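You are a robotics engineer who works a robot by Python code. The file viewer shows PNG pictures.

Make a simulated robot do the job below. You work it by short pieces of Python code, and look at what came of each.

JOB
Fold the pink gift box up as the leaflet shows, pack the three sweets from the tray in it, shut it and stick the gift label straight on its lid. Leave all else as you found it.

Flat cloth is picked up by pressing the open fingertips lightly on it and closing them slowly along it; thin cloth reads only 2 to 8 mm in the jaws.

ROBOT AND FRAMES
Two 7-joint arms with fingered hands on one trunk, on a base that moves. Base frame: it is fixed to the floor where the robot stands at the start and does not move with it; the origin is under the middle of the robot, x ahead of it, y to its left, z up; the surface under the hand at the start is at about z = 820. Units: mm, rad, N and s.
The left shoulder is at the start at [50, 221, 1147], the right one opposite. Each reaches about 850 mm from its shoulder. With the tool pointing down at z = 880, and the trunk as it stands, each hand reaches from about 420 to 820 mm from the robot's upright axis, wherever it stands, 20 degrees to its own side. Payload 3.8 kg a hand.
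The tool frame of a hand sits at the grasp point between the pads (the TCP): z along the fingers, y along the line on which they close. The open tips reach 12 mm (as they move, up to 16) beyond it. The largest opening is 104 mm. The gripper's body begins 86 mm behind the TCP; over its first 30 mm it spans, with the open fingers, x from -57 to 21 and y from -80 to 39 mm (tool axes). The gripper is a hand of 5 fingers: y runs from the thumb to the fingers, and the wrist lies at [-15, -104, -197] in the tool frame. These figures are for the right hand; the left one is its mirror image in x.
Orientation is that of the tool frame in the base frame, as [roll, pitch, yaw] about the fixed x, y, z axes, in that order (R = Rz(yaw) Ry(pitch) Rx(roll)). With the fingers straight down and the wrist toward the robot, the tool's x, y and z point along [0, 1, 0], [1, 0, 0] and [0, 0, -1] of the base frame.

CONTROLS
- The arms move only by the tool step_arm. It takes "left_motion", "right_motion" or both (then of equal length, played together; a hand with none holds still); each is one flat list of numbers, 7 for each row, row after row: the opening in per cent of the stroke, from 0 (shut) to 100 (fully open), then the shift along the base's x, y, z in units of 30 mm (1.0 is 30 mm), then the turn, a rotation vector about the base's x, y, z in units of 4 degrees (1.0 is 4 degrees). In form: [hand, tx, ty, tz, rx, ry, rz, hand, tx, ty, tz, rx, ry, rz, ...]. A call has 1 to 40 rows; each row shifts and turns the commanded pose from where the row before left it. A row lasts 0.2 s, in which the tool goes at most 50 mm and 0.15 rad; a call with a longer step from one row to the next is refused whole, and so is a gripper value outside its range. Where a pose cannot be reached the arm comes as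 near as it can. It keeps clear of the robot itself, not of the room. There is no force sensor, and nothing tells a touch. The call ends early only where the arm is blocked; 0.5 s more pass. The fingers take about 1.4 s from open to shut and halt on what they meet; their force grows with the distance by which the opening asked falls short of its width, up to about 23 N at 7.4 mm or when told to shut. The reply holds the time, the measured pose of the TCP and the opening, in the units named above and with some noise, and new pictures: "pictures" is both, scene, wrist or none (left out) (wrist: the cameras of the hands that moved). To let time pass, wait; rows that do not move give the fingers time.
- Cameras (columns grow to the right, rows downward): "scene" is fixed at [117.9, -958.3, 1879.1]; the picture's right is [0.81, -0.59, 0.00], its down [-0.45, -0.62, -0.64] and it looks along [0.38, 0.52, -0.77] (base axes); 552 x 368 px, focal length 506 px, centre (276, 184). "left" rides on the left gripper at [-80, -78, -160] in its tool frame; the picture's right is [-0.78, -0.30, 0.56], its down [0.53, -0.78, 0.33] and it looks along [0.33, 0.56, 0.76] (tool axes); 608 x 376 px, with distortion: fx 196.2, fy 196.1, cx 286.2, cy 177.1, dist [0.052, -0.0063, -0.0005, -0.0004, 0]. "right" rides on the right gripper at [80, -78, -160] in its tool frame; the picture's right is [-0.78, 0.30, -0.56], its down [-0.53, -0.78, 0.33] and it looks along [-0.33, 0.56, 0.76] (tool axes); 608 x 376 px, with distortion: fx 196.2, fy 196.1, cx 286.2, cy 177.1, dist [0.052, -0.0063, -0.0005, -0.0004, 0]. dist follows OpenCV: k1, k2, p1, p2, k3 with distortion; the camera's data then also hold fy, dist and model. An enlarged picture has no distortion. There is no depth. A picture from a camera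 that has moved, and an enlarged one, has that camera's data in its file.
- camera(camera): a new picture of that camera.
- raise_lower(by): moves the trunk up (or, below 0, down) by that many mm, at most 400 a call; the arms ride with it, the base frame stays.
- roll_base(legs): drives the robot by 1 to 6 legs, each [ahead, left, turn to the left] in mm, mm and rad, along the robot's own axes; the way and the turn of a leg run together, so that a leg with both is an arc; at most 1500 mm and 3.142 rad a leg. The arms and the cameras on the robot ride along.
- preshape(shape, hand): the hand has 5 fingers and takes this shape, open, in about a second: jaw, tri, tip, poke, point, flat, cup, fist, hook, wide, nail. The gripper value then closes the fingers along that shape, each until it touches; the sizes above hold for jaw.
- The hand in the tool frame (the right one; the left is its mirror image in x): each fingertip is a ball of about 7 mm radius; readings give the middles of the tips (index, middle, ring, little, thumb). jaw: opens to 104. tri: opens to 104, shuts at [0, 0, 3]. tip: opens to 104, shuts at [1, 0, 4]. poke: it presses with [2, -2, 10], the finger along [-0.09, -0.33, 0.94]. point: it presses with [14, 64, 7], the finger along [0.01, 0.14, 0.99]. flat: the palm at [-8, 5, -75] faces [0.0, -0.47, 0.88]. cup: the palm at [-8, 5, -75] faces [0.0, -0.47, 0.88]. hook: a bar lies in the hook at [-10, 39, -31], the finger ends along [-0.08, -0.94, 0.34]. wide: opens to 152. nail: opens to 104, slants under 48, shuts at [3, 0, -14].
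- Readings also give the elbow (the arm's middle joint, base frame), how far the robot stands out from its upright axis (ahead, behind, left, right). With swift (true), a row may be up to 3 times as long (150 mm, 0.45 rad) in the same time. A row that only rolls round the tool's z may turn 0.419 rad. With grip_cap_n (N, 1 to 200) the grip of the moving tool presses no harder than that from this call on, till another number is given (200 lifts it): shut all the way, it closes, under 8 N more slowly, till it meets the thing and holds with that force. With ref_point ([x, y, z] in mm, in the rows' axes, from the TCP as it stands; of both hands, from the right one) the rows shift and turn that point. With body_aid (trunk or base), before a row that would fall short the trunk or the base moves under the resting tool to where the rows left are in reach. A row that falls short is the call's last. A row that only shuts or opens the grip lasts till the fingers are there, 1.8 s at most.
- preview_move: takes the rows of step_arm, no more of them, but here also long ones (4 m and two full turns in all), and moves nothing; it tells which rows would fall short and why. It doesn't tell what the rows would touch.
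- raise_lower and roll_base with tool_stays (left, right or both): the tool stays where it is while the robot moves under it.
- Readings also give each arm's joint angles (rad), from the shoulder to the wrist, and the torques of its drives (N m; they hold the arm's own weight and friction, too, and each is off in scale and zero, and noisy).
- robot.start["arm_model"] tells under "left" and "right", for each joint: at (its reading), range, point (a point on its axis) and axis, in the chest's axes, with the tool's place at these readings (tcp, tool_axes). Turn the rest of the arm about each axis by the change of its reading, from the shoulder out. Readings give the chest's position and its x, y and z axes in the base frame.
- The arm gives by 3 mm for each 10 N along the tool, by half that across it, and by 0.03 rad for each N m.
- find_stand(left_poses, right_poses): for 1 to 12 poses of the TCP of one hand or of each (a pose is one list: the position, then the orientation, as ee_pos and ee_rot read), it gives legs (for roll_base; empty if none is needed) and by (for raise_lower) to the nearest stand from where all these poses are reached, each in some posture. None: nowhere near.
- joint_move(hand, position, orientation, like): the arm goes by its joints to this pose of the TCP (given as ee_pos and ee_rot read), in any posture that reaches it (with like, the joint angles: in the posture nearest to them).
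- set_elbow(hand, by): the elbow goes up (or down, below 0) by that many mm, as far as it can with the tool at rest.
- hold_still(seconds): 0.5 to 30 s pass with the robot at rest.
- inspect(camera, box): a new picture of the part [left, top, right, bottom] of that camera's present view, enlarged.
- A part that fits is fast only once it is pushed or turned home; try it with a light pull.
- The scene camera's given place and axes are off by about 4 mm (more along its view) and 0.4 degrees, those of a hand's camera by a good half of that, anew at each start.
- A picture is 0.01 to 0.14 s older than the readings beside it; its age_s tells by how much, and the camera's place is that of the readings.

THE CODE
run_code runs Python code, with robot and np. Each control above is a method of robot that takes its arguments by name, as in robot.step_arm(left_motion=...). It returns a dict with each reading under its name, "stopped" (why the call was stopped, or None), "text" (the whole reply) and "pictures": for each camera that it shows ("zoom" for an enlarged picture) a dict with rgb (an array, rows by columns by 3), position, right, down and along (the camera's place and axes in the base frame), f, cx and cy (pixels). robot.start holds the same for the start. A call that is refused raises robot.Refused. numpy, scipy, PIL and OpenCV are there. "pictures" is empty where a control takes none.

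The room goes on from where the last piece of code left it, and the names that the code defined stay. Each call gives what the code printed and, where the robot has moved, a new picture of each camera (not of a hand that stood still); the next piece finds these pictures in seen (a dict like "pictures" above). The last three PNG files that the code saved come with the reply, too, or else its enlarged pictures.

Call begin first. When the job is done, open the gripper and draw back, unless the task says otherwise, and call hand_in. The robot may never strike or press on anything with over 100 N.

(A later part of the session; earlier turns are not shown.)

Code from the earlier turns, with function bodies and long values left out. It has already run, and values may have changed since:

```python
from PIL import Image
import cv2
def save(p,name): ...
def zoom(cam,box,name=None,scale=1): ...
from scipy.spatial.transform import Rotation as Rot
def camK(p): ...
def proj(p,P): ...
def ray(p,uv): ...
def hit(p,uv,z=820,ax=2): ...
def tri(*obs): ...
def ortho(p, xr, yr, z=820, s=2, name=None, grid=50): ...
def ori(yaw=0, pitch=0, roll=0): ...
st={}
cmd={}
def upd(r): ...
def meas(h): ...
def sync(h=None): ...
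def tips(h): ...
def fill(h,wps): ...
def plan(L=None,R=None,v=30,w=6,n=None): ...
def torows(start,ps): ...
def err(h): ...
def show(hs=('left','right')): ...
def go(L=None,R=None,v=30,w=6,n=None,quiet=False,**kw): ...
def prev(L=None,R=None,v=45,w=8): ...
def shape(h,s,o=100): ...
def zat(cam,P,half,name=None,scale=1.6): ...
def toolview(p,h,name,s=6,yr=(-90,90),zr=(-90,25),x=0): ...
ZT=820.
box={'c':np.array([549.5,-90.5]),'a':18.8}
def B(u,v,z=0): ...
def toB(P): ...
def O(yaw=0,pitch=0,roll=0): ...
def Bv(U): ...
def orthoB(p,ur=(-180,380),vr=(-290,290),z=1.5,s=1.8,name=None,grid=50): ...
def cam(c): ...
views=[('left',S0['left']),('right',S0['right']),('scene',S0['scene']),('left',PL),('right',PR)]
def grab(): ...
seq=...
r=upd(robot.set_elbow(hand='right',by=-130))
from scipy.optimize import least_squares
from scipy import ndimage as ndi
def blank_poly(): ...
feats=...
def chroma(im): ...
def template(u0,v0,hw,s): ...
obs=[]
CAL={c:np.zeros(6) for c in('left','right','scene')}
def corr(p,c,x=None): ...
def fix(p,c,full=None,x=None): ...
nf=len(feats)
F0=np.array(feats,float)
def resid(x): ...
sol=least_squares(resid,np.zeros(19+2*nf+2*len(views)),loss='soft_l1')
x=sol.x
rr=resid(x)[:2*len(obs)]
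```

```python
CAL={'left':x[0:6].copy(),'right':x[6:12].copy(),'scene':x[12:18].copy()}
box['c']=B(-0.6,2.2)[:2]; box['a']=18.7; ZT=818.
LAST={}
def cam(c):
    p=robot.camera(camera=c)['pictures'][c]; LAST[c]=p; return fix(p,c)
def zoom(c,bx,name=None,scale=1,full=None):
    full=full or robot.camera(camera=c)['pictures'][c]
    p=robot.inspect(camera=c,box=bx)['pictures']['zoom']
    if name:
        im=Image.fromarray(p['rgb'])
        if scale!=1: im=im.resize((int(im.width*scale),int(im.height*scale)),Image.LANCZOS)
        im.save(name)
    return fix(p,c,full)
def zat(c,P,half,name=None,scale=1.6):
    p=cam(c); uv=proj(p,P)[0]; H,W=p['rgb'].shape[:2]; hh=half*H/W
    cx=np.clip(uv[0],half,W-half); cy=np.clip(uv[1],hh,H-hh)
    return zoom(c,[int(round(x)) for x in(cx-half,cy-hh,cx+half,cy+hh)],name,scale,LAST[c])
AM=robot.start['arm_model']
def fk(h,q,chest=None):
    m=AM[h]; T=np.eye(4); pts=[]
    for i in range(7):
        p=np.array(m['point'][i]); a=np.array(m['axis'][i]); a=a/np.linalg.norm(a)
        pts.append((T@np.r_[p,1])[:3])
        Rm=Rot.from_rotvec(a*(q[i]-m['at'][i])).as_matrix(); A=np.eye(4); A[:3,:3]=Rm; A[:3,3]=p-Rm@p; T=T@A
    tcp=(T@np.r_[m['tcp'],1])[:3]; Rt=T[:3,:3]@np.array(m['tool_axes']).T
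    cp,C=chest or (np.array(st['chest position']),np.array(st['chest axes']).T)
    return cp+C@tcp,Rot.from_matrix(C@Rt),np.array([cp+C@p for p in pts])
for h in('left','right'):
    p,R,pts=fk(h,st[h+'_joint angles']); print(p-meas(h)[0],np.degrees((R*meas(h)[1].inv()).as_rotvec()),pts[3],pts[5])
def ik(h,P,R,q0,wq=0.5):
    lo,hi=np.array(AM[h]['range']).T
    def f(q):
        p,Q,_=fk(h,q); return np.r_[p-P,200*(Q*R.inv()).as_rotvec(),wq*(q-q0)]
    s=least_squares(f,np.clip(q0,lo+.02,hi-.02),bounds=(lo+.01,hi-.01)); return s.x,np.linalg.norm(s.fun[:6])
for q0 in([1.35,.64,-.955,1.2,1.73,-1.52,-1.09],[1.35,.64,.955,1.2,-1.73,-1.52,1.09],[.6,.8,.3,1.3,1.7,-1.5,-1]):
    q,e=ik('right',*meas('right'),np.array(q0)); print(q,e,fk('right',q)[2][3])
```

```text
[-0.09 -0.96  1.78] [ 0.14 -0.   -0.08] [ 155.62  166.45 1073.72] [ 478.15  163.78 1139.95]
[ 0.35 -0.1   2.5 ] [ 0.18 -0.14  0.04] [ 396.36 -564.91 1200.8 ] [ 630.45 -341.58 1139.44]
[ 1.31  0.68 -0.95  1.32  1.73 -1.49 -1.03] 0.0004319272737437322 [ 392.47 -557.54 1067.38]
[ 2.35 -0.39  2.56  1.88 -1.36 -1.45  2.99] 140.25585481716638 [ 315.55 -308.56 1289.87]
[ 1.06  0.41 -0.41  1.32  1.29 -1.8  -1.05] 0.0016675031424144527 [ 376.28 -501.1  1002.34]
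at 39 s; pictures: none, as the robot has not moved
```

```python
go(L=[(B(-60,300,200),O(-45))],R=[(B(-170,-260,270),O(30))])
q,e=ik('right',*meas('right'),np.array([1.3,.8,-.95,1.9,1.2,-1.5,0.3])); print(q,e,fk('right',q)[2][3],st['right_joint angles'])
try:
    r=upd(robot.joint_move(hand='right',position=list(cmd['right'][0]),orientation=list(cmd['right'][1].as_euler('xyz')),like=list(q))); print(r['stopped'],st['right_joint angles'],st['right_elbow']); show()
except robot.Refused as ex: print(ex)
```

```text
left pos [ 393.   176.  1018.9] err [-2.21 -0.32  0.9 ] rot err [ 0.04 -0.18  0.01] w 102.9
right pos [ 470.9 -386.3 1089. ] err [0.34 3.09 1.  ] rot err [ 0.13 -0.42 -0.16] w 96.8
[ 1.38  1.49 -0.76  2.25  1.69 -1.33  0.27] 0.002507808078175647 [ 258.83 -735.1  1153.52] [-0.222, 1.641, 0.812, 2.25, 1.752, -1.239, 0.253]
None [-1.171, 1.618, 1.801, 2.25, 1.733, -1.306, 0.258] [251.4, -736.4, 1162.1]
left pos [ 393.4  175.8 1021.6] err [-1.81 -0.52  3.6 ] rot err [-0.01 -0.29  0.01] w 102.9
right pos [ 470.2 -388.3 1089.6] err [-0.36  1.09  1.6 ] rot err [ 0.24 -0.13 -0.22] w 96.8
at 49 s; pictures: scene, right, left
```

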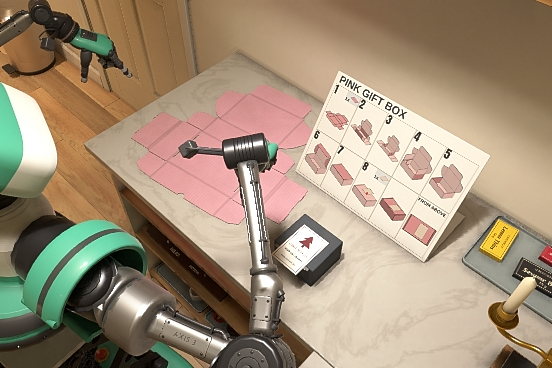

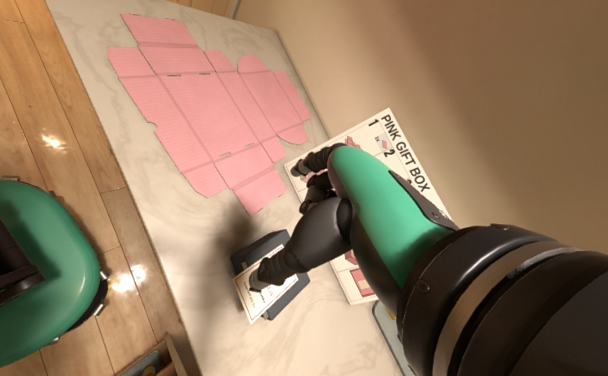

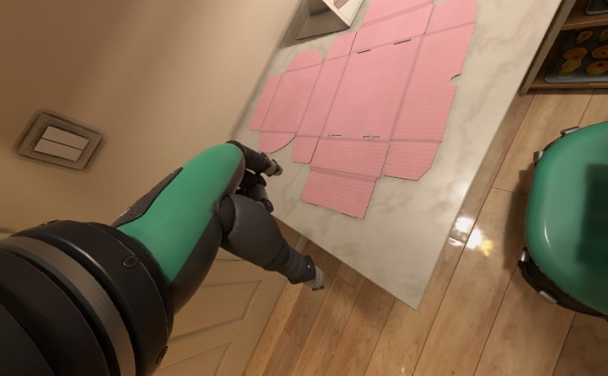

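```python
def brief(r): print([l for l in r['text'].split('\n') if not l.startswith(('left_','right_','chest axes','stands'))])
r=upd(robot.set_elbow(hand='right',by=-130)); brief(r); print(st['right_elbow'],st['right_joint angles'],st['left_joint angles']); show()
```

```text
['clock: 51.3', 'right hand out of reach, approached as far as the arm can: row 1', 'trunk travel left (down, up): [-225.0, 232.0]', 'robot x, y, heading: [1.0, -281.2, 0.327]', 'chest position: [12.2, -280.0, 1151.6]']
[253.1, -740.5, 1164.5] [-1.18, 1.616, 1.792, 2.251, 1.726, -1.295, 0.257] [1.243, 1.265, -0.815, 1.749, 1.712, -1.285, -0.365]
left pos [ 393.3  176.3 1019.8] err [-1.91 -0.02  1.8 ] rot err [ 0.04 -0.18  0.01] w 102.9
right pos [ 469.8 -390.5 1086.9] err [-0.76 -1.11 -1.1 ] rot err [ 0.15 -0.06 -0.22] w 96.8
at 51 s; pictures: scene
```

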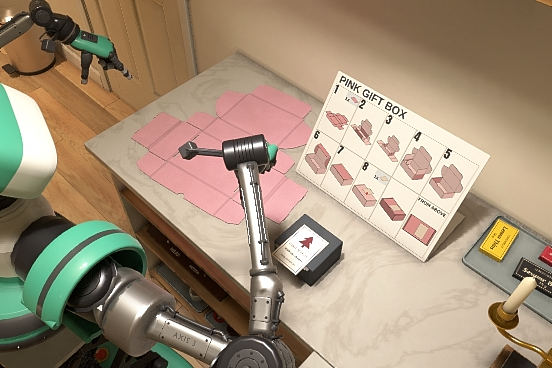

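```python
qa=np.array(st['right_joint angles'])
for tgt,Rg in((B(-130,-330,230),O(30)),(B(-130,-260,230),O(20)),(B(-150,-330,260),O(0))):
    q,e=ik('right',tgt,Rg,np.array([1.0,0.8,-.5,1.9,1.2,-1.5,0.3])); print(q,e)
    print(np.array([np.r_[toB(fk('right',qa+(q-qa)*t)[0]),fk('right',qa+(q-qa)*t)[2][3]] for t in np.linspace(0,1,7)]).round())
```

```text
[ 0.58  1.    0.15  2.06  1.35 -1.71 -0.03] 0.0026244619805835608
[[-172. -260.  270.  251. -739. 1163.]
 [-170. -321.  271.  225. -751. 1151.]
 [-175. -368.  266.  209. -756. 1126.]
 [-177. -393.  252.  206. -752. 1092.]
 [-170. -393.  236.  219. -738. 1057.]
 [-153. -371.  226.  248. -714. 1031.]
 [-130. -330.  230.  287. -682. 1019.]]
[ 0.81  1.14 -0.22  2.21  1.29 -1.57  0.4 ] 0.0018111911509402514
[[-172. -260.  270.  251. -739. 1163.]
 [-170. -304.  264.  231. -748. 1154.]
 [-171. -333.  254.  220. -752. 1133.]
 [-168. -343.  241.  221. -749. 1105.]
 [-158. -331.  230.  237. -738. 1079.]
 [-144. -301.  225.  265. -718. 1063.]
 [-130. -260.  230.  301. -692. 1063.]]
[ 0.66  1.06  0.12  2.24  1.14 -1.86  0.54] 0.002601668487174367
[[-172. -260.  270.  251. -739. 1163.]
 [-174. -316.  270.  228. -750. 1153.]
 [-181. -358.  267.  213. -755. 1130.]
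 [-184. -380.  258.  212. -752. 1099.]
 [-180. -381.  250.  226. -739. 1068.]
 [-167. -363.  249.  254. -718. 1045.]
 [-150. -330.  260.  292. -689. 1039.]]
at 51 s; pictures: none, as the robot has not moved
```

```python
tgt,Rg=B(-130,-260,230),O(20)
q,e=ik('right',tgt,Rg,np.array([1.3,0.9,-.8,1.9,1.2,-1.5,0.3])); print(q)
r=upd(robot.joint_move(hand='right',position=[float(a) for a in tgt],orientation=[float(a) for a in Rg.as_euler('xyz')],like=[float(a) for a in q])); brief(r); print(st['right_joint angles'],st['right_elbow'])
cmd['right'][0]=tgt; cmd['right'][1]=Rg; show()
```

```text
[ 1.21  1.38 -0.71  2.21  1.44 -1.33  0.45]
['clock: 58.0', 'trunk travel left (down, up): [-225.0, 232.0]', 'robot x, y, heading: [1.0, -281.2, 0.327]', 'chest position: [14.0, -278.7, 1150.2]']
[1.196, 1.389, -0.686, 2.222, 1.442, -1.335, 0.456] [283.5, -721.0, 1125.9]
left pos [ 393.   176.4 1020.3] err [-2.21  0.08  2.3 ] rot err [-0.01  0.11  0.01] w 102.9
right pos [ 507.6 -376.3 1047.7] err [-0.85  0.27 -0.3 ] rot err [ 0.29 -0.18 -0.13] w 96.8
at 58 s; pictures: scene, right
```

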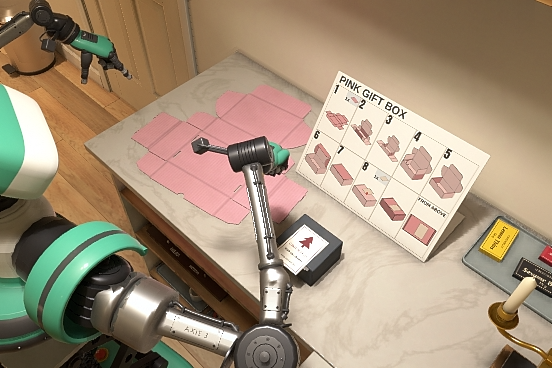

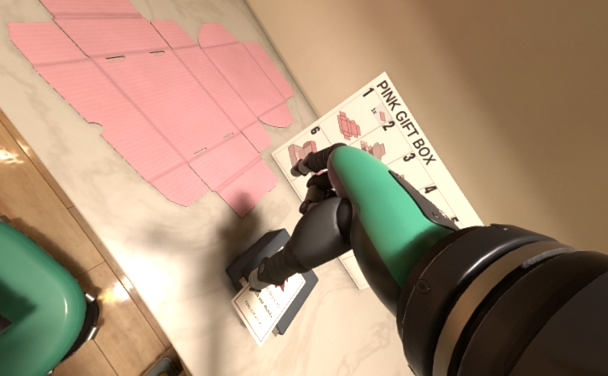

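```python
shape('left','poke'); print(st['left_fingertips'],st['left_gripper_width'])
shape('right','nail',45); print(st['right_fingertips'])
go(L=[(B(0,85,60),O(-75))],R=[(B(-135,-60,60),O(0))])
print(toB(tips('left')),toB(tips('right')),st['left_joint angles'],st['right_joint angles'])
zat('scene',B(-50,0,50),70,'a.png');
```

```text
[[-2.1, 6.4, 4.7], [8.9, -3.6, -44.6], [24.2, -6.8, -50.1], [39.4, -8.7, -54.6], [-9.9, 0.9, -39.0]] 0.1
[[1.2, 29.7, -13.6], [-8.8, -4.1, -47.0], [-24.4, -6.4, -55.1], [-38.1, -8.3, -61.1], [0.5, -31.0, -13.6]]
left pos [520.4  -8.7 879.8] err [-0.57 -0.6   1.8 ] rot err [ 0.17  0.11 -0.18] w 0.1
right pos [ 441.5 -186.2  875.4] err [ 1.91  2.53 -2.6 ] rot err [-0.27  0.25  0.05] w 47.9
[[ -2.58  82.59  58.69]
 [  6.47  89.45 108.91]
 [ 22.44  97.88 117.23]
 [ 33.92 101.42 122.63]
 [ -7.21  85.64 102.41]] [[-102.6   -56.96   70.83]
 [-134.31  -67.18  103.84]
 [-138.45  -82.46  112.61]
 [-140.3   -96.14  118.66]
 [-163.3   -57.71   71.17]] [1.234, 0.6, -1.03, 1.361, 1.55, -1.227, -0.731] [1.059, 0.641, -1.176, 2.19, 0.492, -1.672, 1.265]
at 67 s; pictures: scene, right, left, a.png
```

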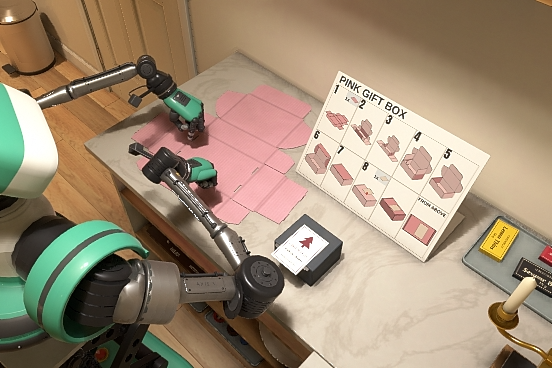

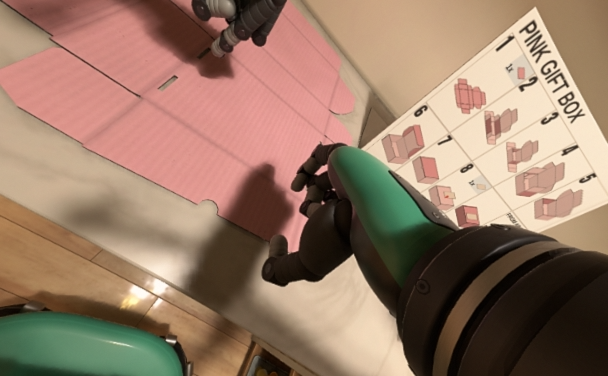

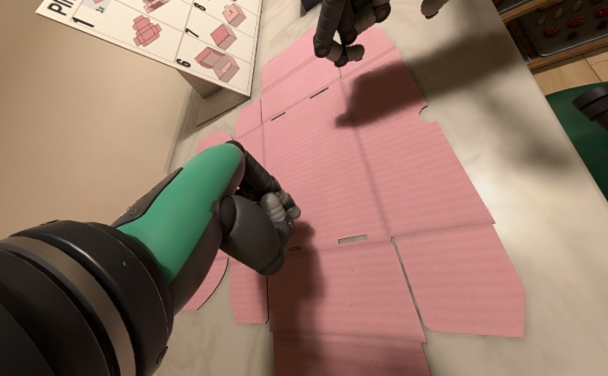

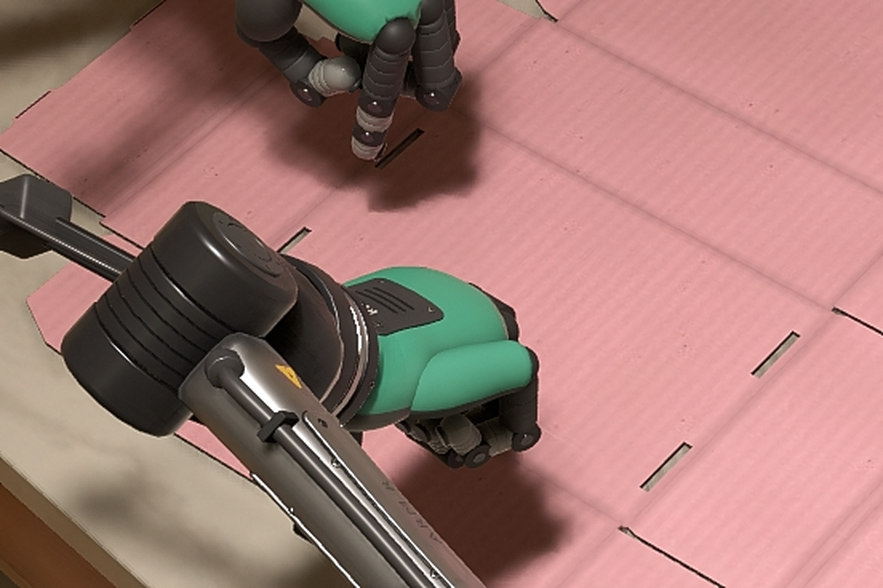

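```python
def force(h,tau,q=None):
    q=np.array(q if q is not None else st[h+'_joint angles']); p0,R0_,_=fk(h,q); J=[]
    for i in range(7):
        d=np.zeros(7); d[i]=1e-4; J.append((fk(h,q+d)[0]-p0)/1e-4/1000)
    J=np.array(J)
    return np.linalg.lstsq(J,-np.array(tau),rcond=None)[0]   # force on the tool
go(L=[(B(0,85,22),None)],quiet=True); upd(robot.hold_still(seconds=0.5))
t0=np.array(st['left_joint torques'])
for z in (20,18,16,14,12,10,8):
    go(L=[(B(0,85,z),None)],quiet=True)
    print(z,err('left')[0],st['left_fingertips'][0],'tip',toB(tips('left')[0]),'F',force('left',np.array(st['left_joint torques'])-t0))
```

```text
20 [-0.67  0.1   1.2 ] [-2.3, 1.5, 3.1] tip [-2.44 83.27 18.09] F [-0.89  0.84  0.74]
18 [-1.87 -1.    0.8 ] [-2.3, 1.5, 3.1] tip [-3.92 82.61 15.69] F [ 0.28  0.09 -0.21]
16 [-0.07  0.9   1.6 ] [-2.3, 1.5, 3.1] tip [-1.61 83.84 14.49] F [-1.47  0.77  1.27]
14 [-0.87 -0.8   2.4 ] [-1.3, -0.1, 2.6] tip [-2.36 84.28 13.8 ] F [-1.07  0.67  3.02]
12 [-0.77 -0.9   4.3 ] [-1.3, -0.1, 2.6] tip [-2.3  84.15 13.7 ] F [ 1.51 -0.11  3.68]
10 [ 0.43 -1.2   6.  ] [-2.9, 0.0, 3.1] tip [-2.77 82.97 12.89] F [ 0.8  -0.32  7.2 ]
8 [ 0.53 -1.4   7.7 ] [-2.9, 0.0, 3.1] tip [-2.73 82.74 12.59] F [-0.42  0.69 10.58]
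at 72 s; pictures: scene, left
```

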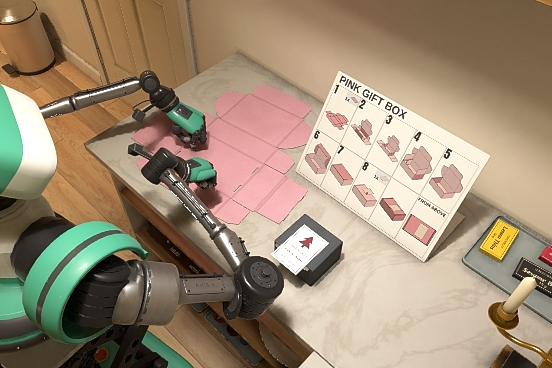

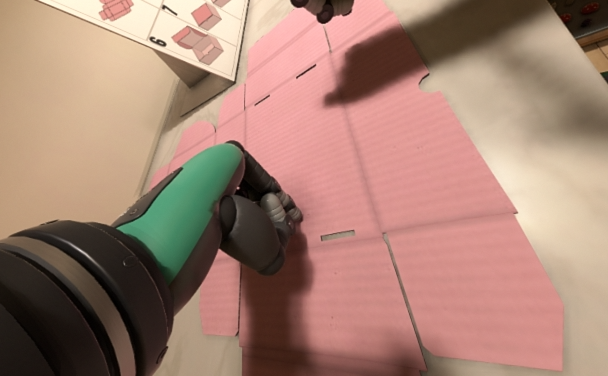

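```python
def mark(p,pts,name,scale=1.6,r=None,lines=None):
    im=np.array(Image.fromarray(p['rgb']).resize((int(p['rgb'].shape[1]*scale),int(p['rgb'].shape[0]*scale)),Image.LANCZOS))
    for P in pts:
        uv=(proj(p,P)[0]+.5)*scale-.5
        if abs(uv).max()>5000: continue
        cv2.drawMarker(im,tuple(int(round(a)) for a in uv),(0,0,255),cv2.MARKER_CROSS,8,1)
        if r: cv2.circle(im,tuple(int(round(a)) for a in uv),int(r*p['f']/np.linalg.norm(P-p['position'])*scale),(255,255,0),1)
    for ln in (lines or []):
        ln=np.array(ln); Q=np.vstack([np.linspace(a,b,8) for a,b in zip(ln[:-1],ln[1:])]); uv=(proj(p,Q)+.5)*scale-.5
        for a,b in zip(uv[:-1],uv[1:]):
            if max(abs(a).max(),abs(b).max())<5000: cv2.line(im,tuple(int(round(t*8)) for t in a),tuple(int(round(t*8)) for t in b),(0,80,255),1,cv2.LINE_AA,3)
    Image.fromarray(im).save(name)
t=tips('left')[0]
mark(zat('right',t,60),[t],'a.png',r=7)
mark(zat('scene',t,46),[t],'b.png',r=7)
mark(zat('left',t,50),[t],'c.png',r=7)
```

```text
at 72 s; pictures: a.png, b.png, c.png
```

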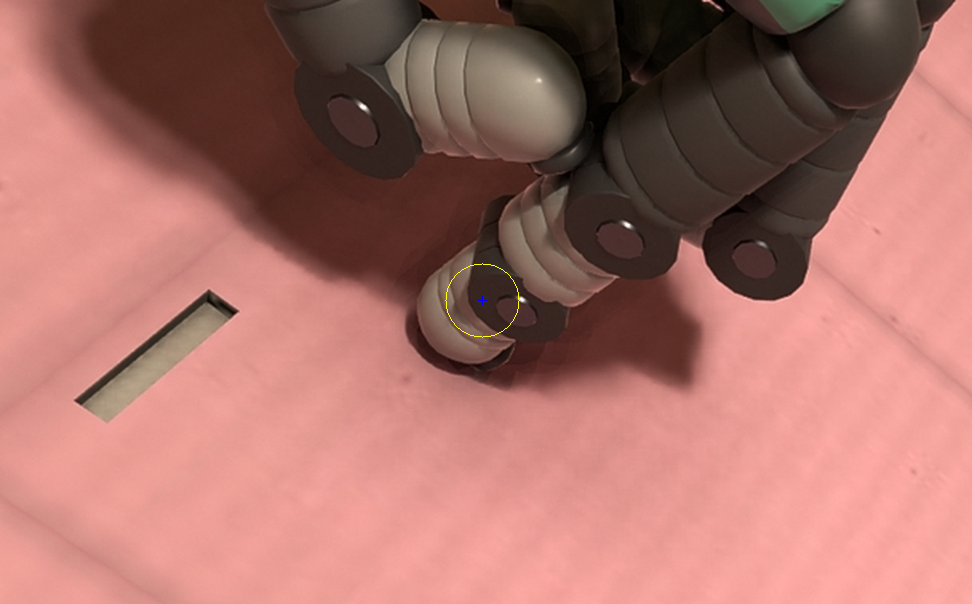

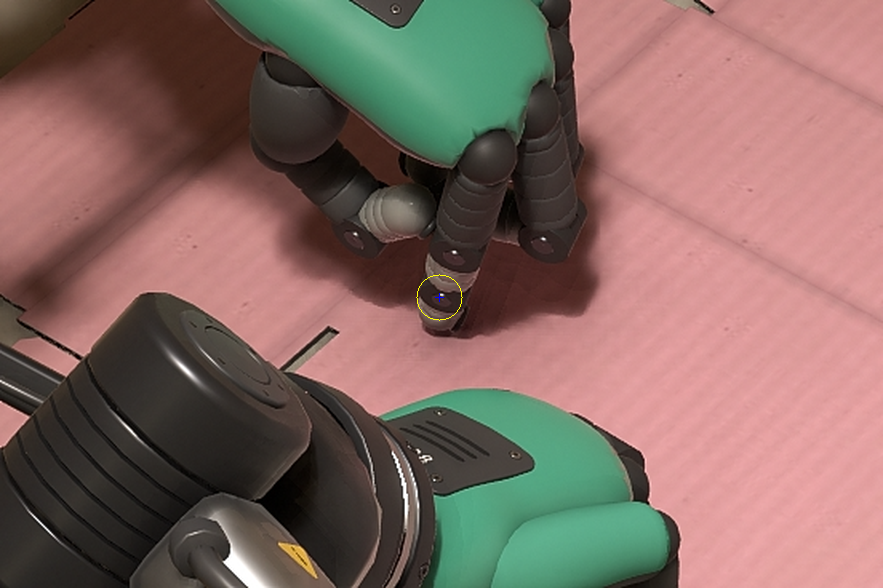

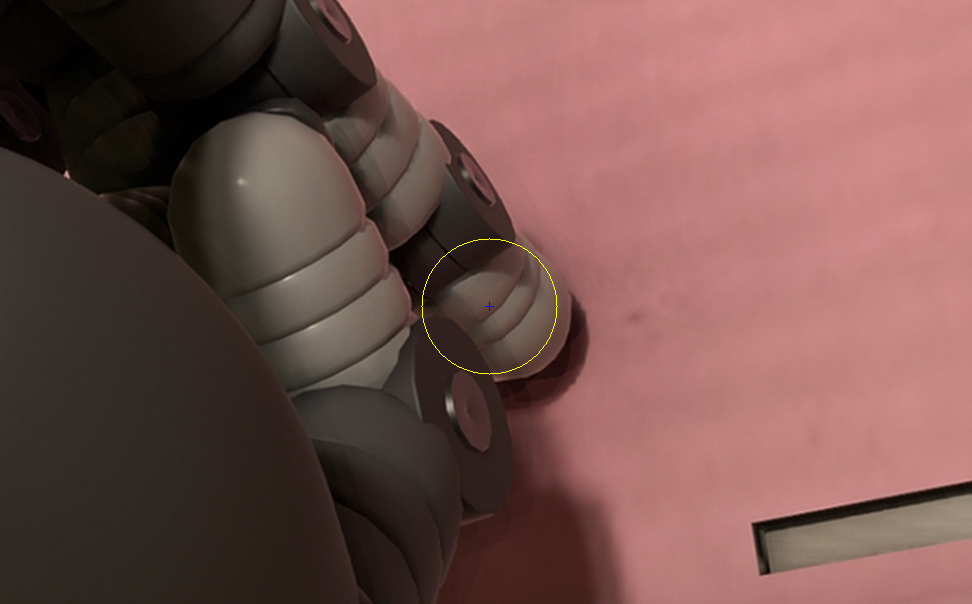

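```python
def tcp_for(P,R,tip): return np.array(P)-R.apply(tip)
TH=np.array([0.5,-31,-14.])
Rn=O(0,3)
def avg_torque(h,n=3):
    t=[]
    for i in range(n):
        upd(robot.hold_still(seconds=0.5)); t.append(st[h+'_joint torques'])
    return np.mean(t,0)
go(R=[(tcp_for(B(-166,-60,24),Rn,TH),Rn)],quiet=True)
t0=avg_torque('right'); show()
for z in (20,18,16,14,12,10):
    go(R=[(tcp_for(B(-166,-60,z),Rn,TH),Rn)],quiet=True)
    F=force('right',np.array(st['right_joint torques'])-t0)
    print(z,err('right')[0],st['right_fingertips'][4],'tip',toB(tips('right')[[4,0]]).ravel(),'F',F)
    if F[2]>4: break
```

```text
left pos [520.6  -8.5 834.1] err [-0.37 -0.4   8.1 ] rot err [ 0.02 -0.19  0.1 ] w 0.1
right pos [ 440.5 -186.8  829.6] err [ 0.1   2.18 -0.04] rot err [ 0.02 -0.07  0.16] w 47.9
20 [-0.4   1.48  0.76] [0.5, -31.0, -13.6] tip [-165.9   -58.56   20.32 -105.29  -57.69   23.57] F [ 0.62  1.83 -0.68]
18 [ 0.5   0.98 -0.04] [0.5, -31.0, -13.6] tip [-165.21  -59.32   17.52 -104.6   -58.45   20.77] F [0.65 0.03 0.44]
16 [-1.4   2.58  1.26] [0.5, -31.0, -13.6] tip [-166.49  -57.2    16.82 -105.88  -56.33   20.07] F [ 0.16 -0.13  0.46]
14 [0.6  1.68 0.46] [0.5, -31.0, -13.6] tip [-164.9   -58.7    13.99 -104.3   -57.76   17.3 ] F [ 0.13  0.26 -0.24]
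12 [-0.4   1.28 -0.14] [0.5, -31.0, -13.6] tip [-165.98  -58.76   11.39 -105.37  -57.82   14.7 ] F [ 0.5   1.66 -0.64]
10 [-0.1   1.08  0.16] [0.5, -31.0, -13.6] tip [-165.73  -59.04    9.75 -105.12  -58.11   12.94] F [-0.66 -0.17 -0.22]
at 79 s; pictures: scene, right
```

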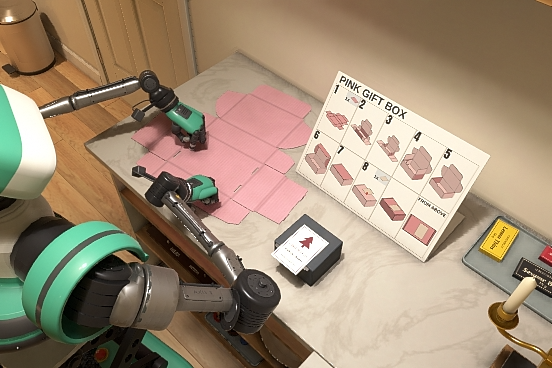

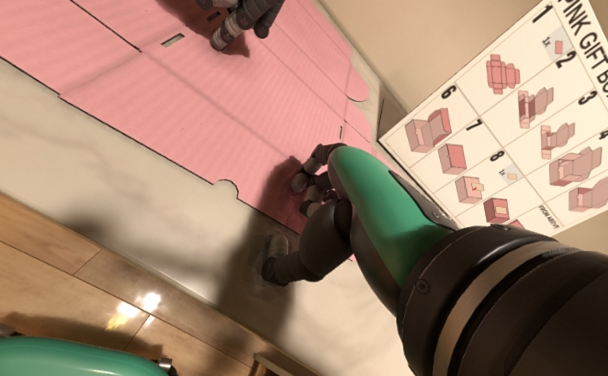

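```python
for z in (9,8,7,6,5,4,3,2):
    go(R=[(tcp_for(B(-166,-60,z),Rn,TH),Rn)],quiet=True)
    F=force('right',np.array(st['right_joint torques'])-t0)
    print(z,err('right')[0],st['right_fingertips'][4],st['right_fingertips'][0],'tip',toB(tips('right')[[4,0]]).ravel(),'F',F)
    if F[2]>3: break
t=tips('right')[4]
mark(zat('right',t+[15,0,0],60),[t],'a.png',r=7)
mark(zat('left',t,60),[t],'b.png',r=7)
```

```text
9 [0.1  0.28 0.26] [0.5, -31.0, -13.6] [1.2, 29.7, -13.6] tip [-165.8   -59.87    8.85 -105.19  -58.93   12.04] F [1.16 1.37 1.82]
8 [-0.1   0.28  1.16] [0.5, -31.0, -13.6] [1.2, 29.7, -13.6] tip [-165.99  -59.8     8.75 -105.38  -58.86   11.94] F [2.1  0.85 3.36]
at 80 s; pictures: scene, a.png, b.png
```

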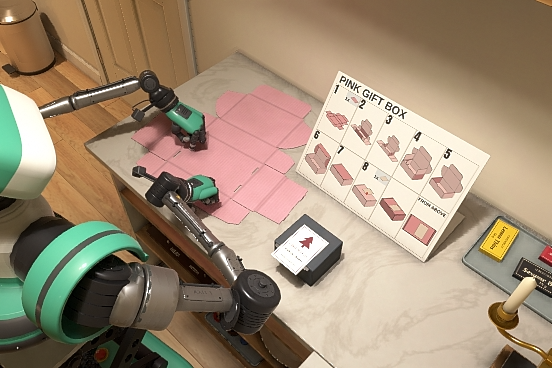

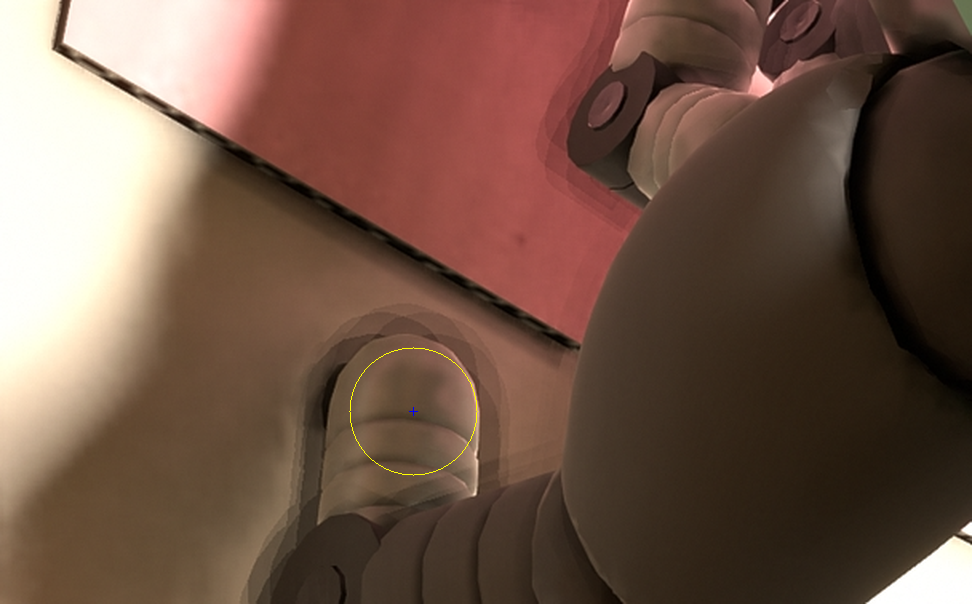

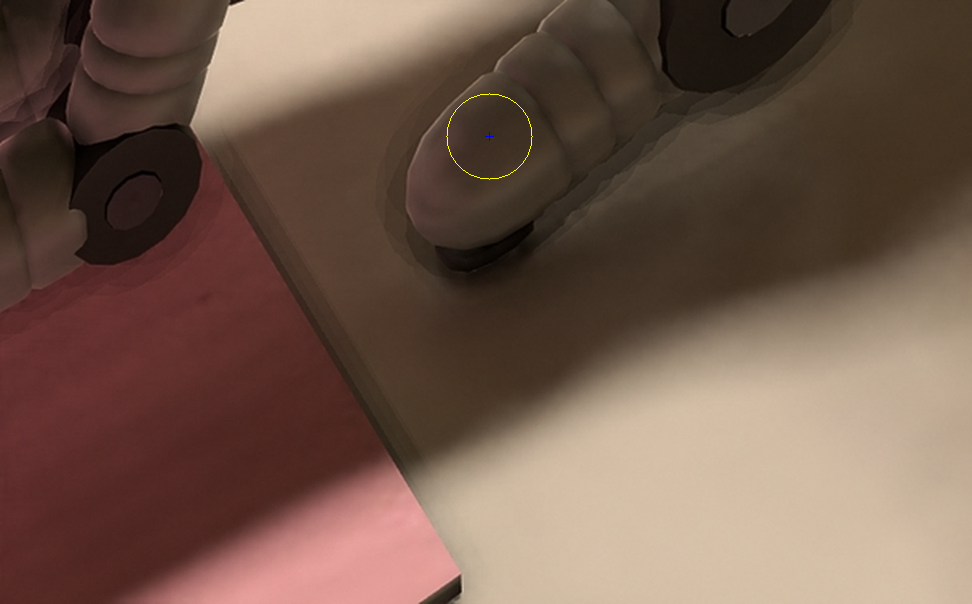

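```python
pf=cam('left'); pz=zat('left',t,60)
print({k:v for k,v in pz.items() if k!='rgb'}); print({k:v for k,v in pf.items() if k!='rgb'})
BL=[B(u,v,1.5) for u,v in blank_poly()]
mark(pf,list(tips('right'))+list(tips('left')),'a.png',2,r=7,lines=[BL])
mark(cam('right'),list(tips('right'))+list(tips('left')),'b.png',2,r=7,lines=[BL])
mark(pz,list(tips('right')),'c.png',r=7,lines=[BL])
```

```text
{'position': array([410.15,  11.78, 991.29]), 'right': array([-0.81, -0.19, -0.56]), 'down': array([ 0.01,  0.94, -0.33]), 'along': array([ 0.59, -0.28, -0.76]), 'f': 1028.6, 'cx': -428.3, 'cy': 889.7, 'age_s': 0.032}
{'position': array([410.15,  11.78, 991.29]), 'right': array([-0.81, -0.19, -0.56]), 'down': array([ 0.01,  0.94, -0.33]), 'along': array([ 0.59, -0.28, -0.76]), 'f': 196.2, 'cx': 286.2, 'cy': 177.1, 'fy': 196.1, 'dist': array([ 0.05, -0.01, -0.  , -0.  ,  0.  ]), 'model': 'radial', 'age_s': 0.032}
at 80 s; pictures: a.png, b.png, c.png
```

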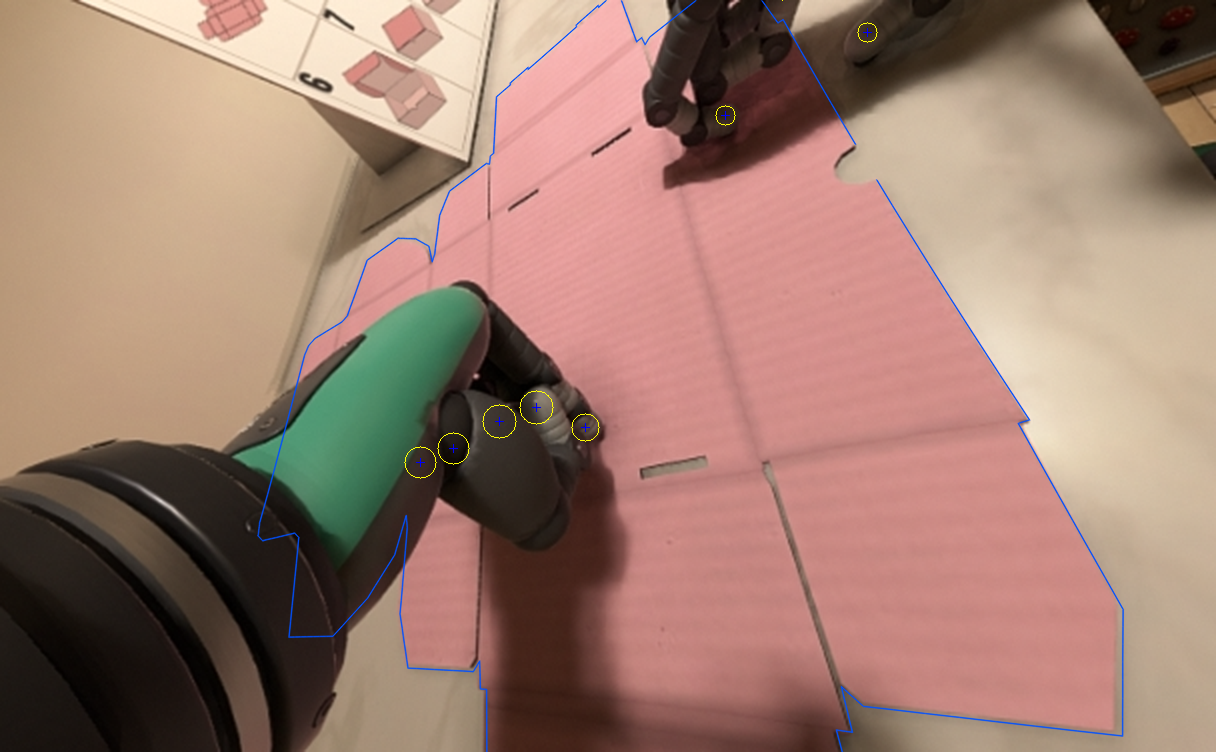

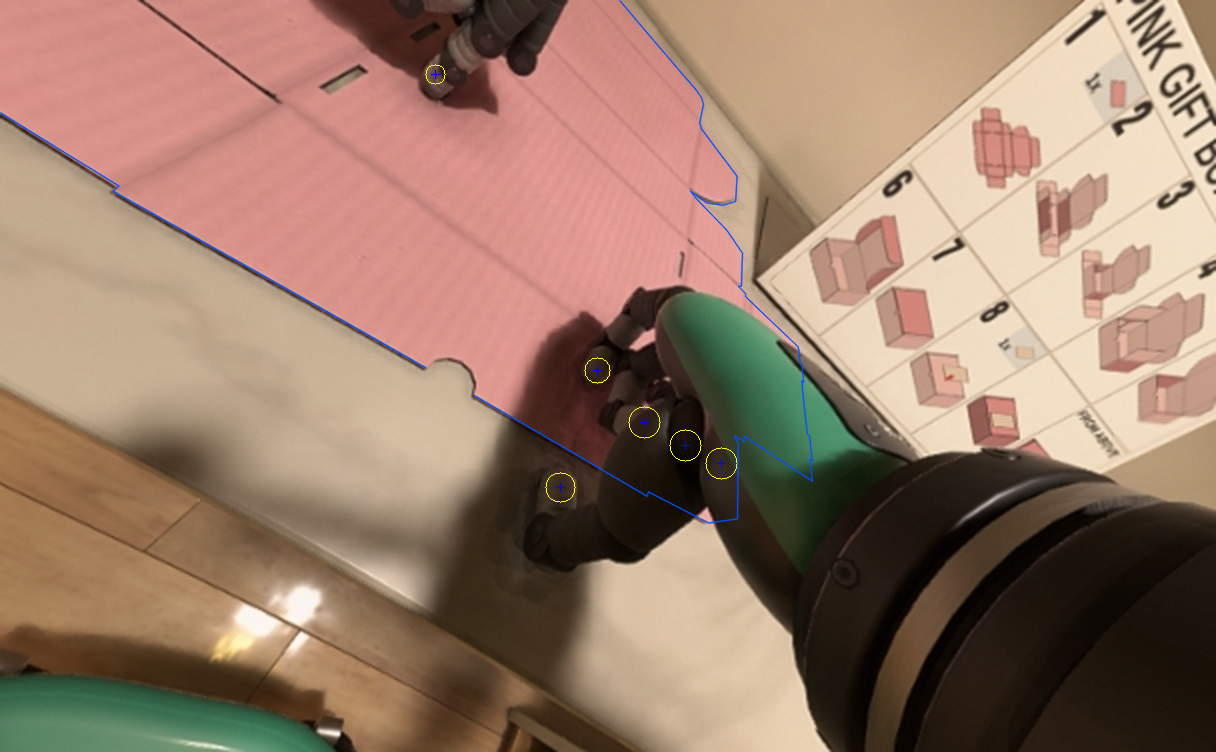

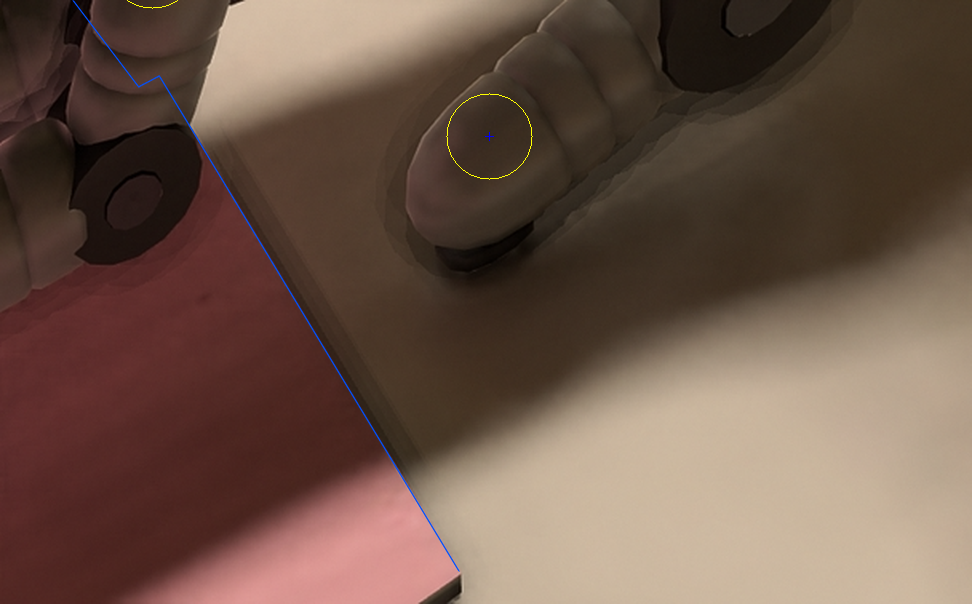

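```python
def FB(h,t0):
    F=force(h,np.array(st[h+'_joint torques'])-t0); a=np.radians(box['a'])
    return np.array([F[0]*np.cos(a)+F[1]*np.sin(a),-F[0]*np.sin(a)+F[1]*np.cos(a),F[2]])
for u in (-160,-156,-153,-150,-147):
    go(R=[(tcp_for(B(u,-60,7.5),Rn,TH),Rn)],v=3,quiet=True)
    print(u,st['right_fingertips'][4],'tip',toB(tips('right')[[4,0]]).ravel(),'F',FB('right',t0))
t=tips('right')[4]
mark(zat('right',t+[15,0,0],60),[t],'a.png')
mark(zat('left',t,60),[t],'b.png',lines=[BL])
```

```text
-160 [0.5, -31.0, -13.6] tip [-160.71  -60.14    9.25 -100.4   -59.84   12.53] F [-4.2  -1.22  7.05]
-156 [0.4, -30.9, -15.3] tip [-157.37  -59.97    9.79  -96.6   -59.03   11.91] F [-2.7   0.71  4.46]
-153 [0.9, -32.7, -13.9] tip [-155.39  -58.83    9.49  -91.63  -58.08   13.68] F [-1.68  0.24  4.12]
-150 [0.9, -32.7, -13.9] tip [-151.53  -58.68    9.99  -87.77  -57.94   14.18] F [-5.1  -1.57  6.37]
-147 [0.0, -32.3, -14.2] tip [-149.93  -60.85    9.25  -86.54  -59.07   12.85] F [-5.56 -0.56  5.47]
at 84 s; pictures: scene, right, a.png, b.png
```

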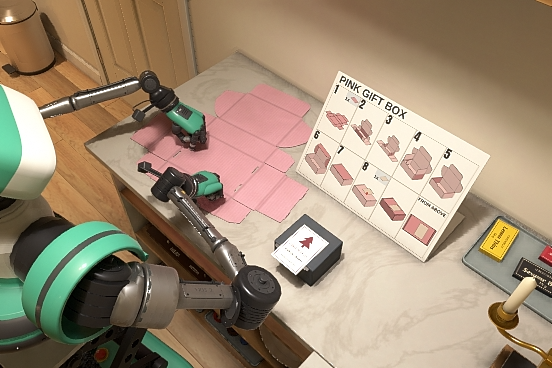

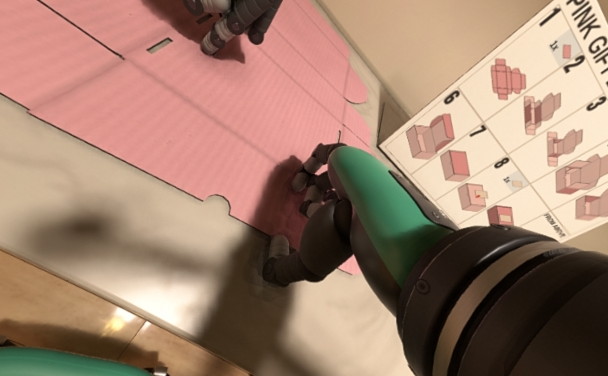

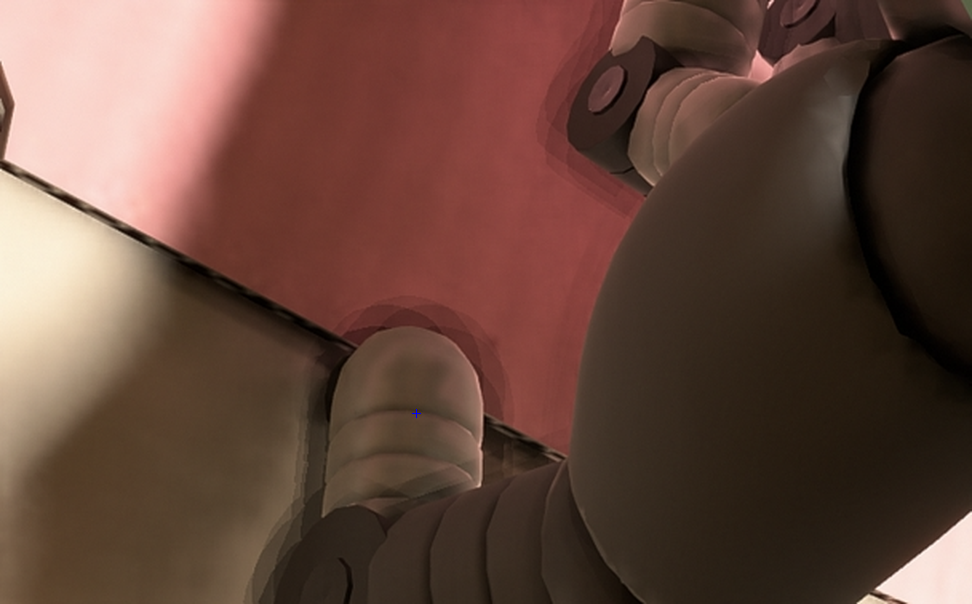

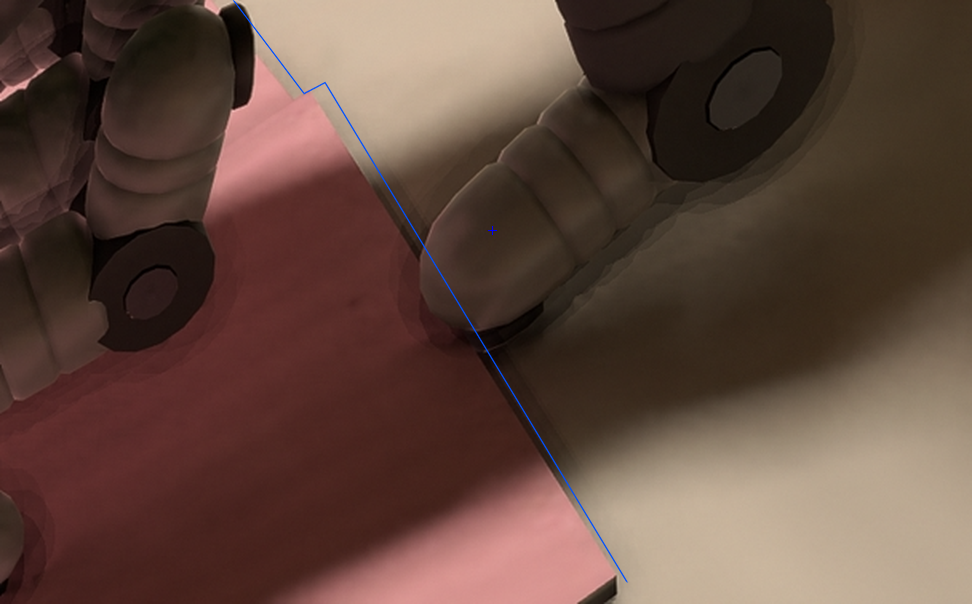

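```python
for u,z in ((-147,10),(-147,14),(-146.5,19)):
    go(R=[(tcp_for(B(u,-60,z),Rn,TH),Rn)],v=3,quiet=True)
    print(u,z,st['right_fingertips'][4],'tip',toB(tips('right')[[4,0]]).ravel(),'F',FB('right',t0))
t=tips('right')[4]
mark(zat('right',t+[15,0,0],100),[t],'a.png',lines=[BL])
mark(zat('left',t,60),[t],'b.png',lines=[BL])
```

```text
-147 10 [0.1, -32.0, -14.1] tip [-149.38  -60.94   10.66  -87.14  -59.97   13.31] F [-4.68 -0.63  2.82]
-147 14 [1.5, -30.8, -15.4] tip [-148.16  -59.23   14.32  -87.69  -60.03   16.58] F [-4.65 -2.13 -0.14]
-146.5 19 [1.2, -30.7, -13.8] tip [-146.34  -58.89   17.6   -86.07  -59.45   21.7 ] F [ 0.26  0.65 -0.8 ]
at 87 s; pictures: scene, right, a.png, b.png
```

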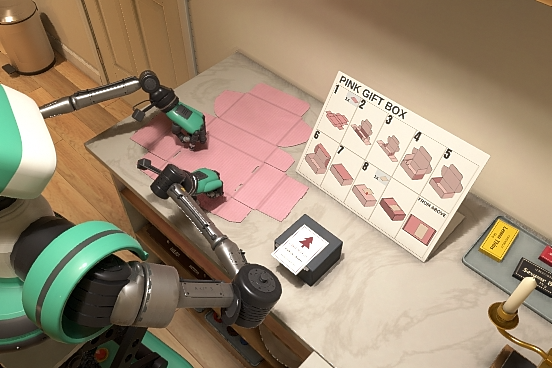

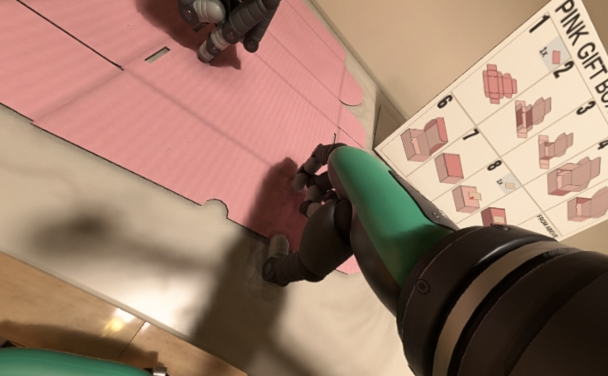

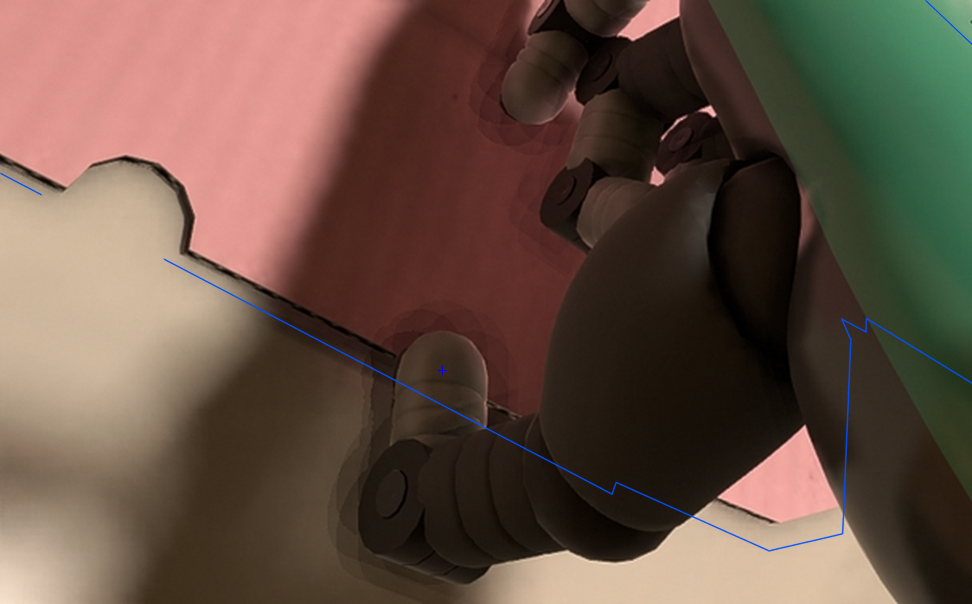

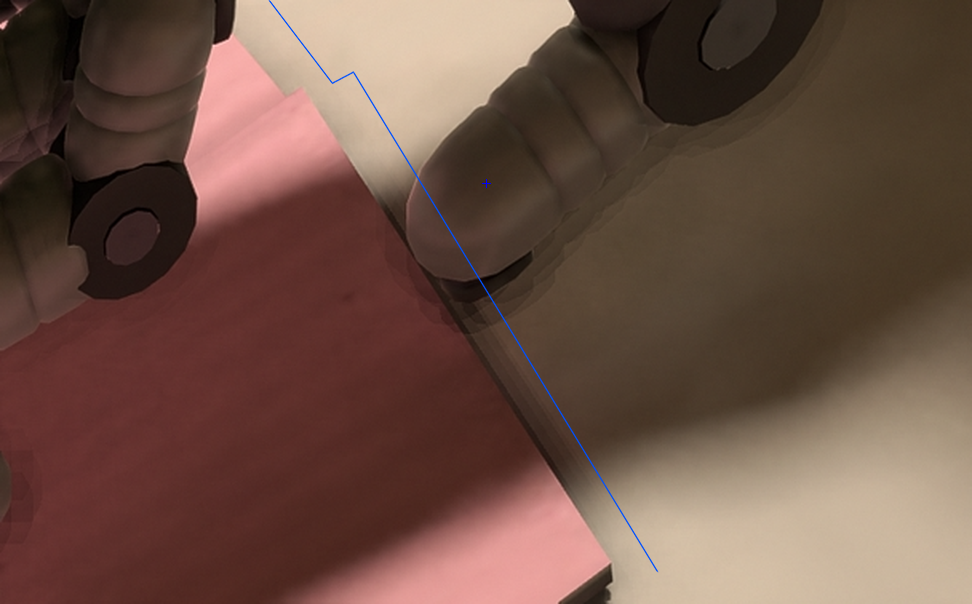

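```python
def match(p,fi,m=12,hw=20,s=3,thr=None):
    u0,v0=feats[fi]
    uv=proj(p,[B(u0+a,v0+b,1) for a in(-hw,hw) for b in(-hw,hw)]); H,W=p['rgb'].shape[:2]
    if (uv<2).any() or (uv[:,0]>W-2).any() or (uv[:,1]>H-2).any(): return None
    im=orthoB(p,(u0-hw-m,u0+hw+m),(v0-hw-m,v0+hw+m),z=1,s=s,grid=0)
    res=cv2.matchTemplate(chroma(im),template(u0,v0,hw,s),cv2.TM_CCOEFF_NORMED)
    _,sc,_,(x,y)=cv2.minMaxLoc(res)
    if sc<(thr or (0.6 if fi<4 else 0.93)) or min(x,y)==0 or max(x,y)==res.shape[0]-1: return None
    sub=lambda a,b,c_:(a-c_)/(2*(a-2*b+c_))
    xx=x+sub(*res[y,x-1:x+2]); yy=y+sub(*res[y-1:y+2,x])
    return np.array([u0+m-yy/s,v0+m-xx/s]),sc
FT=F0+sol.x[19:19+2*nf].reshape(-1,2)-np.array([-0.6,2.2])
def locate(ps,fs=range(4),apply=True,m=12):
    A=[];Q=[]
    for p in ps:
        for fi in fs:
            r_=match(p,fi,m)
            if r_ is not None: A.append(FT[fi]); Q.append(r_[0]); print(fi,np.round(r_[0]-FT[fi],1),round(r_[1],2),end='; ')
    if len(A)<2: print('too few'); return
    A=np.array(A);Q=np.array(Q)
    def f(x):
        c,s_=np.cos(x[2]/100),np.sin(x[2]/100); return (A@np.array([[c,s_],[-s_,c]])+x[:2]-Q).ravel()
    s=least_squares(f,[0,0,0],loss='soft_l1'); x=s.x
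    print('\nshift',x[:2],'turn',round(np.degrees(x[2]/100),2),'res',np.abs(s.fun).max().round(1))
    if apply: box['c']=B(x[0],x[1])[:2]; box['a']+=np.degrees(x[2]/100); print(box)
go(L=[(B(0,85,60),None),(B(10,130,80),O(-70))],R=[(B(-150,-70,40),None),(B(-130,-90,80),O(10))],quiet=True)
locate([cam('left'),cam('right'),cam('scene')],range(17),m=16)
```

```text
1 [0.7 0.2] 0.97; 2 [3.9 5.7] 0.68; 3 [4.  3.3] 0.73; 4 [ 2.7 -3.1] 0.99; 5 [-0.7 -2.6] 1.0; 8 [5.1 5. ] 0.96; 12 [7.9 4.4] 0.97; 14 [4.3 8. ] 0.95; 0 [-0.4  2.2] 0.92; 1 [0.1 0.6] 0.96; 4 [ 2.8 -2.4] 0.99; 14 [6.8 7.6] 0.96; 15 [2.6 9.6] 0.96; 16 [ 6. 10.] 0.95; 0 [-10.2   0.7] 0.62; 2 [3.5 1.5] 0.84; 3 [4.5 0.3] 0.85; 5 [-0.2  0.2] 0.97; 6 [ 7.5 -1. ] 0.95; 8 [6.3 4.2] 0.98; 9 [-3.3  0.1] 0.97; 10 [8.6 0.1] 0.98; 11 [-3.3  2.2] 0.94; 12 [9.2 3.1] 0.98; 13 [-1.3  7.6] 0.96; 15 [1.5 9.9] 0.96; 16 [4.1 9.8] 0.97; 
shift [2.55 1.59] turn 1.29 res 10.3
{'c': array([550.12, -86.29]), 'a': np.float64(19.990756659171716)}
at 88 s; pictures: scene, right, left
```

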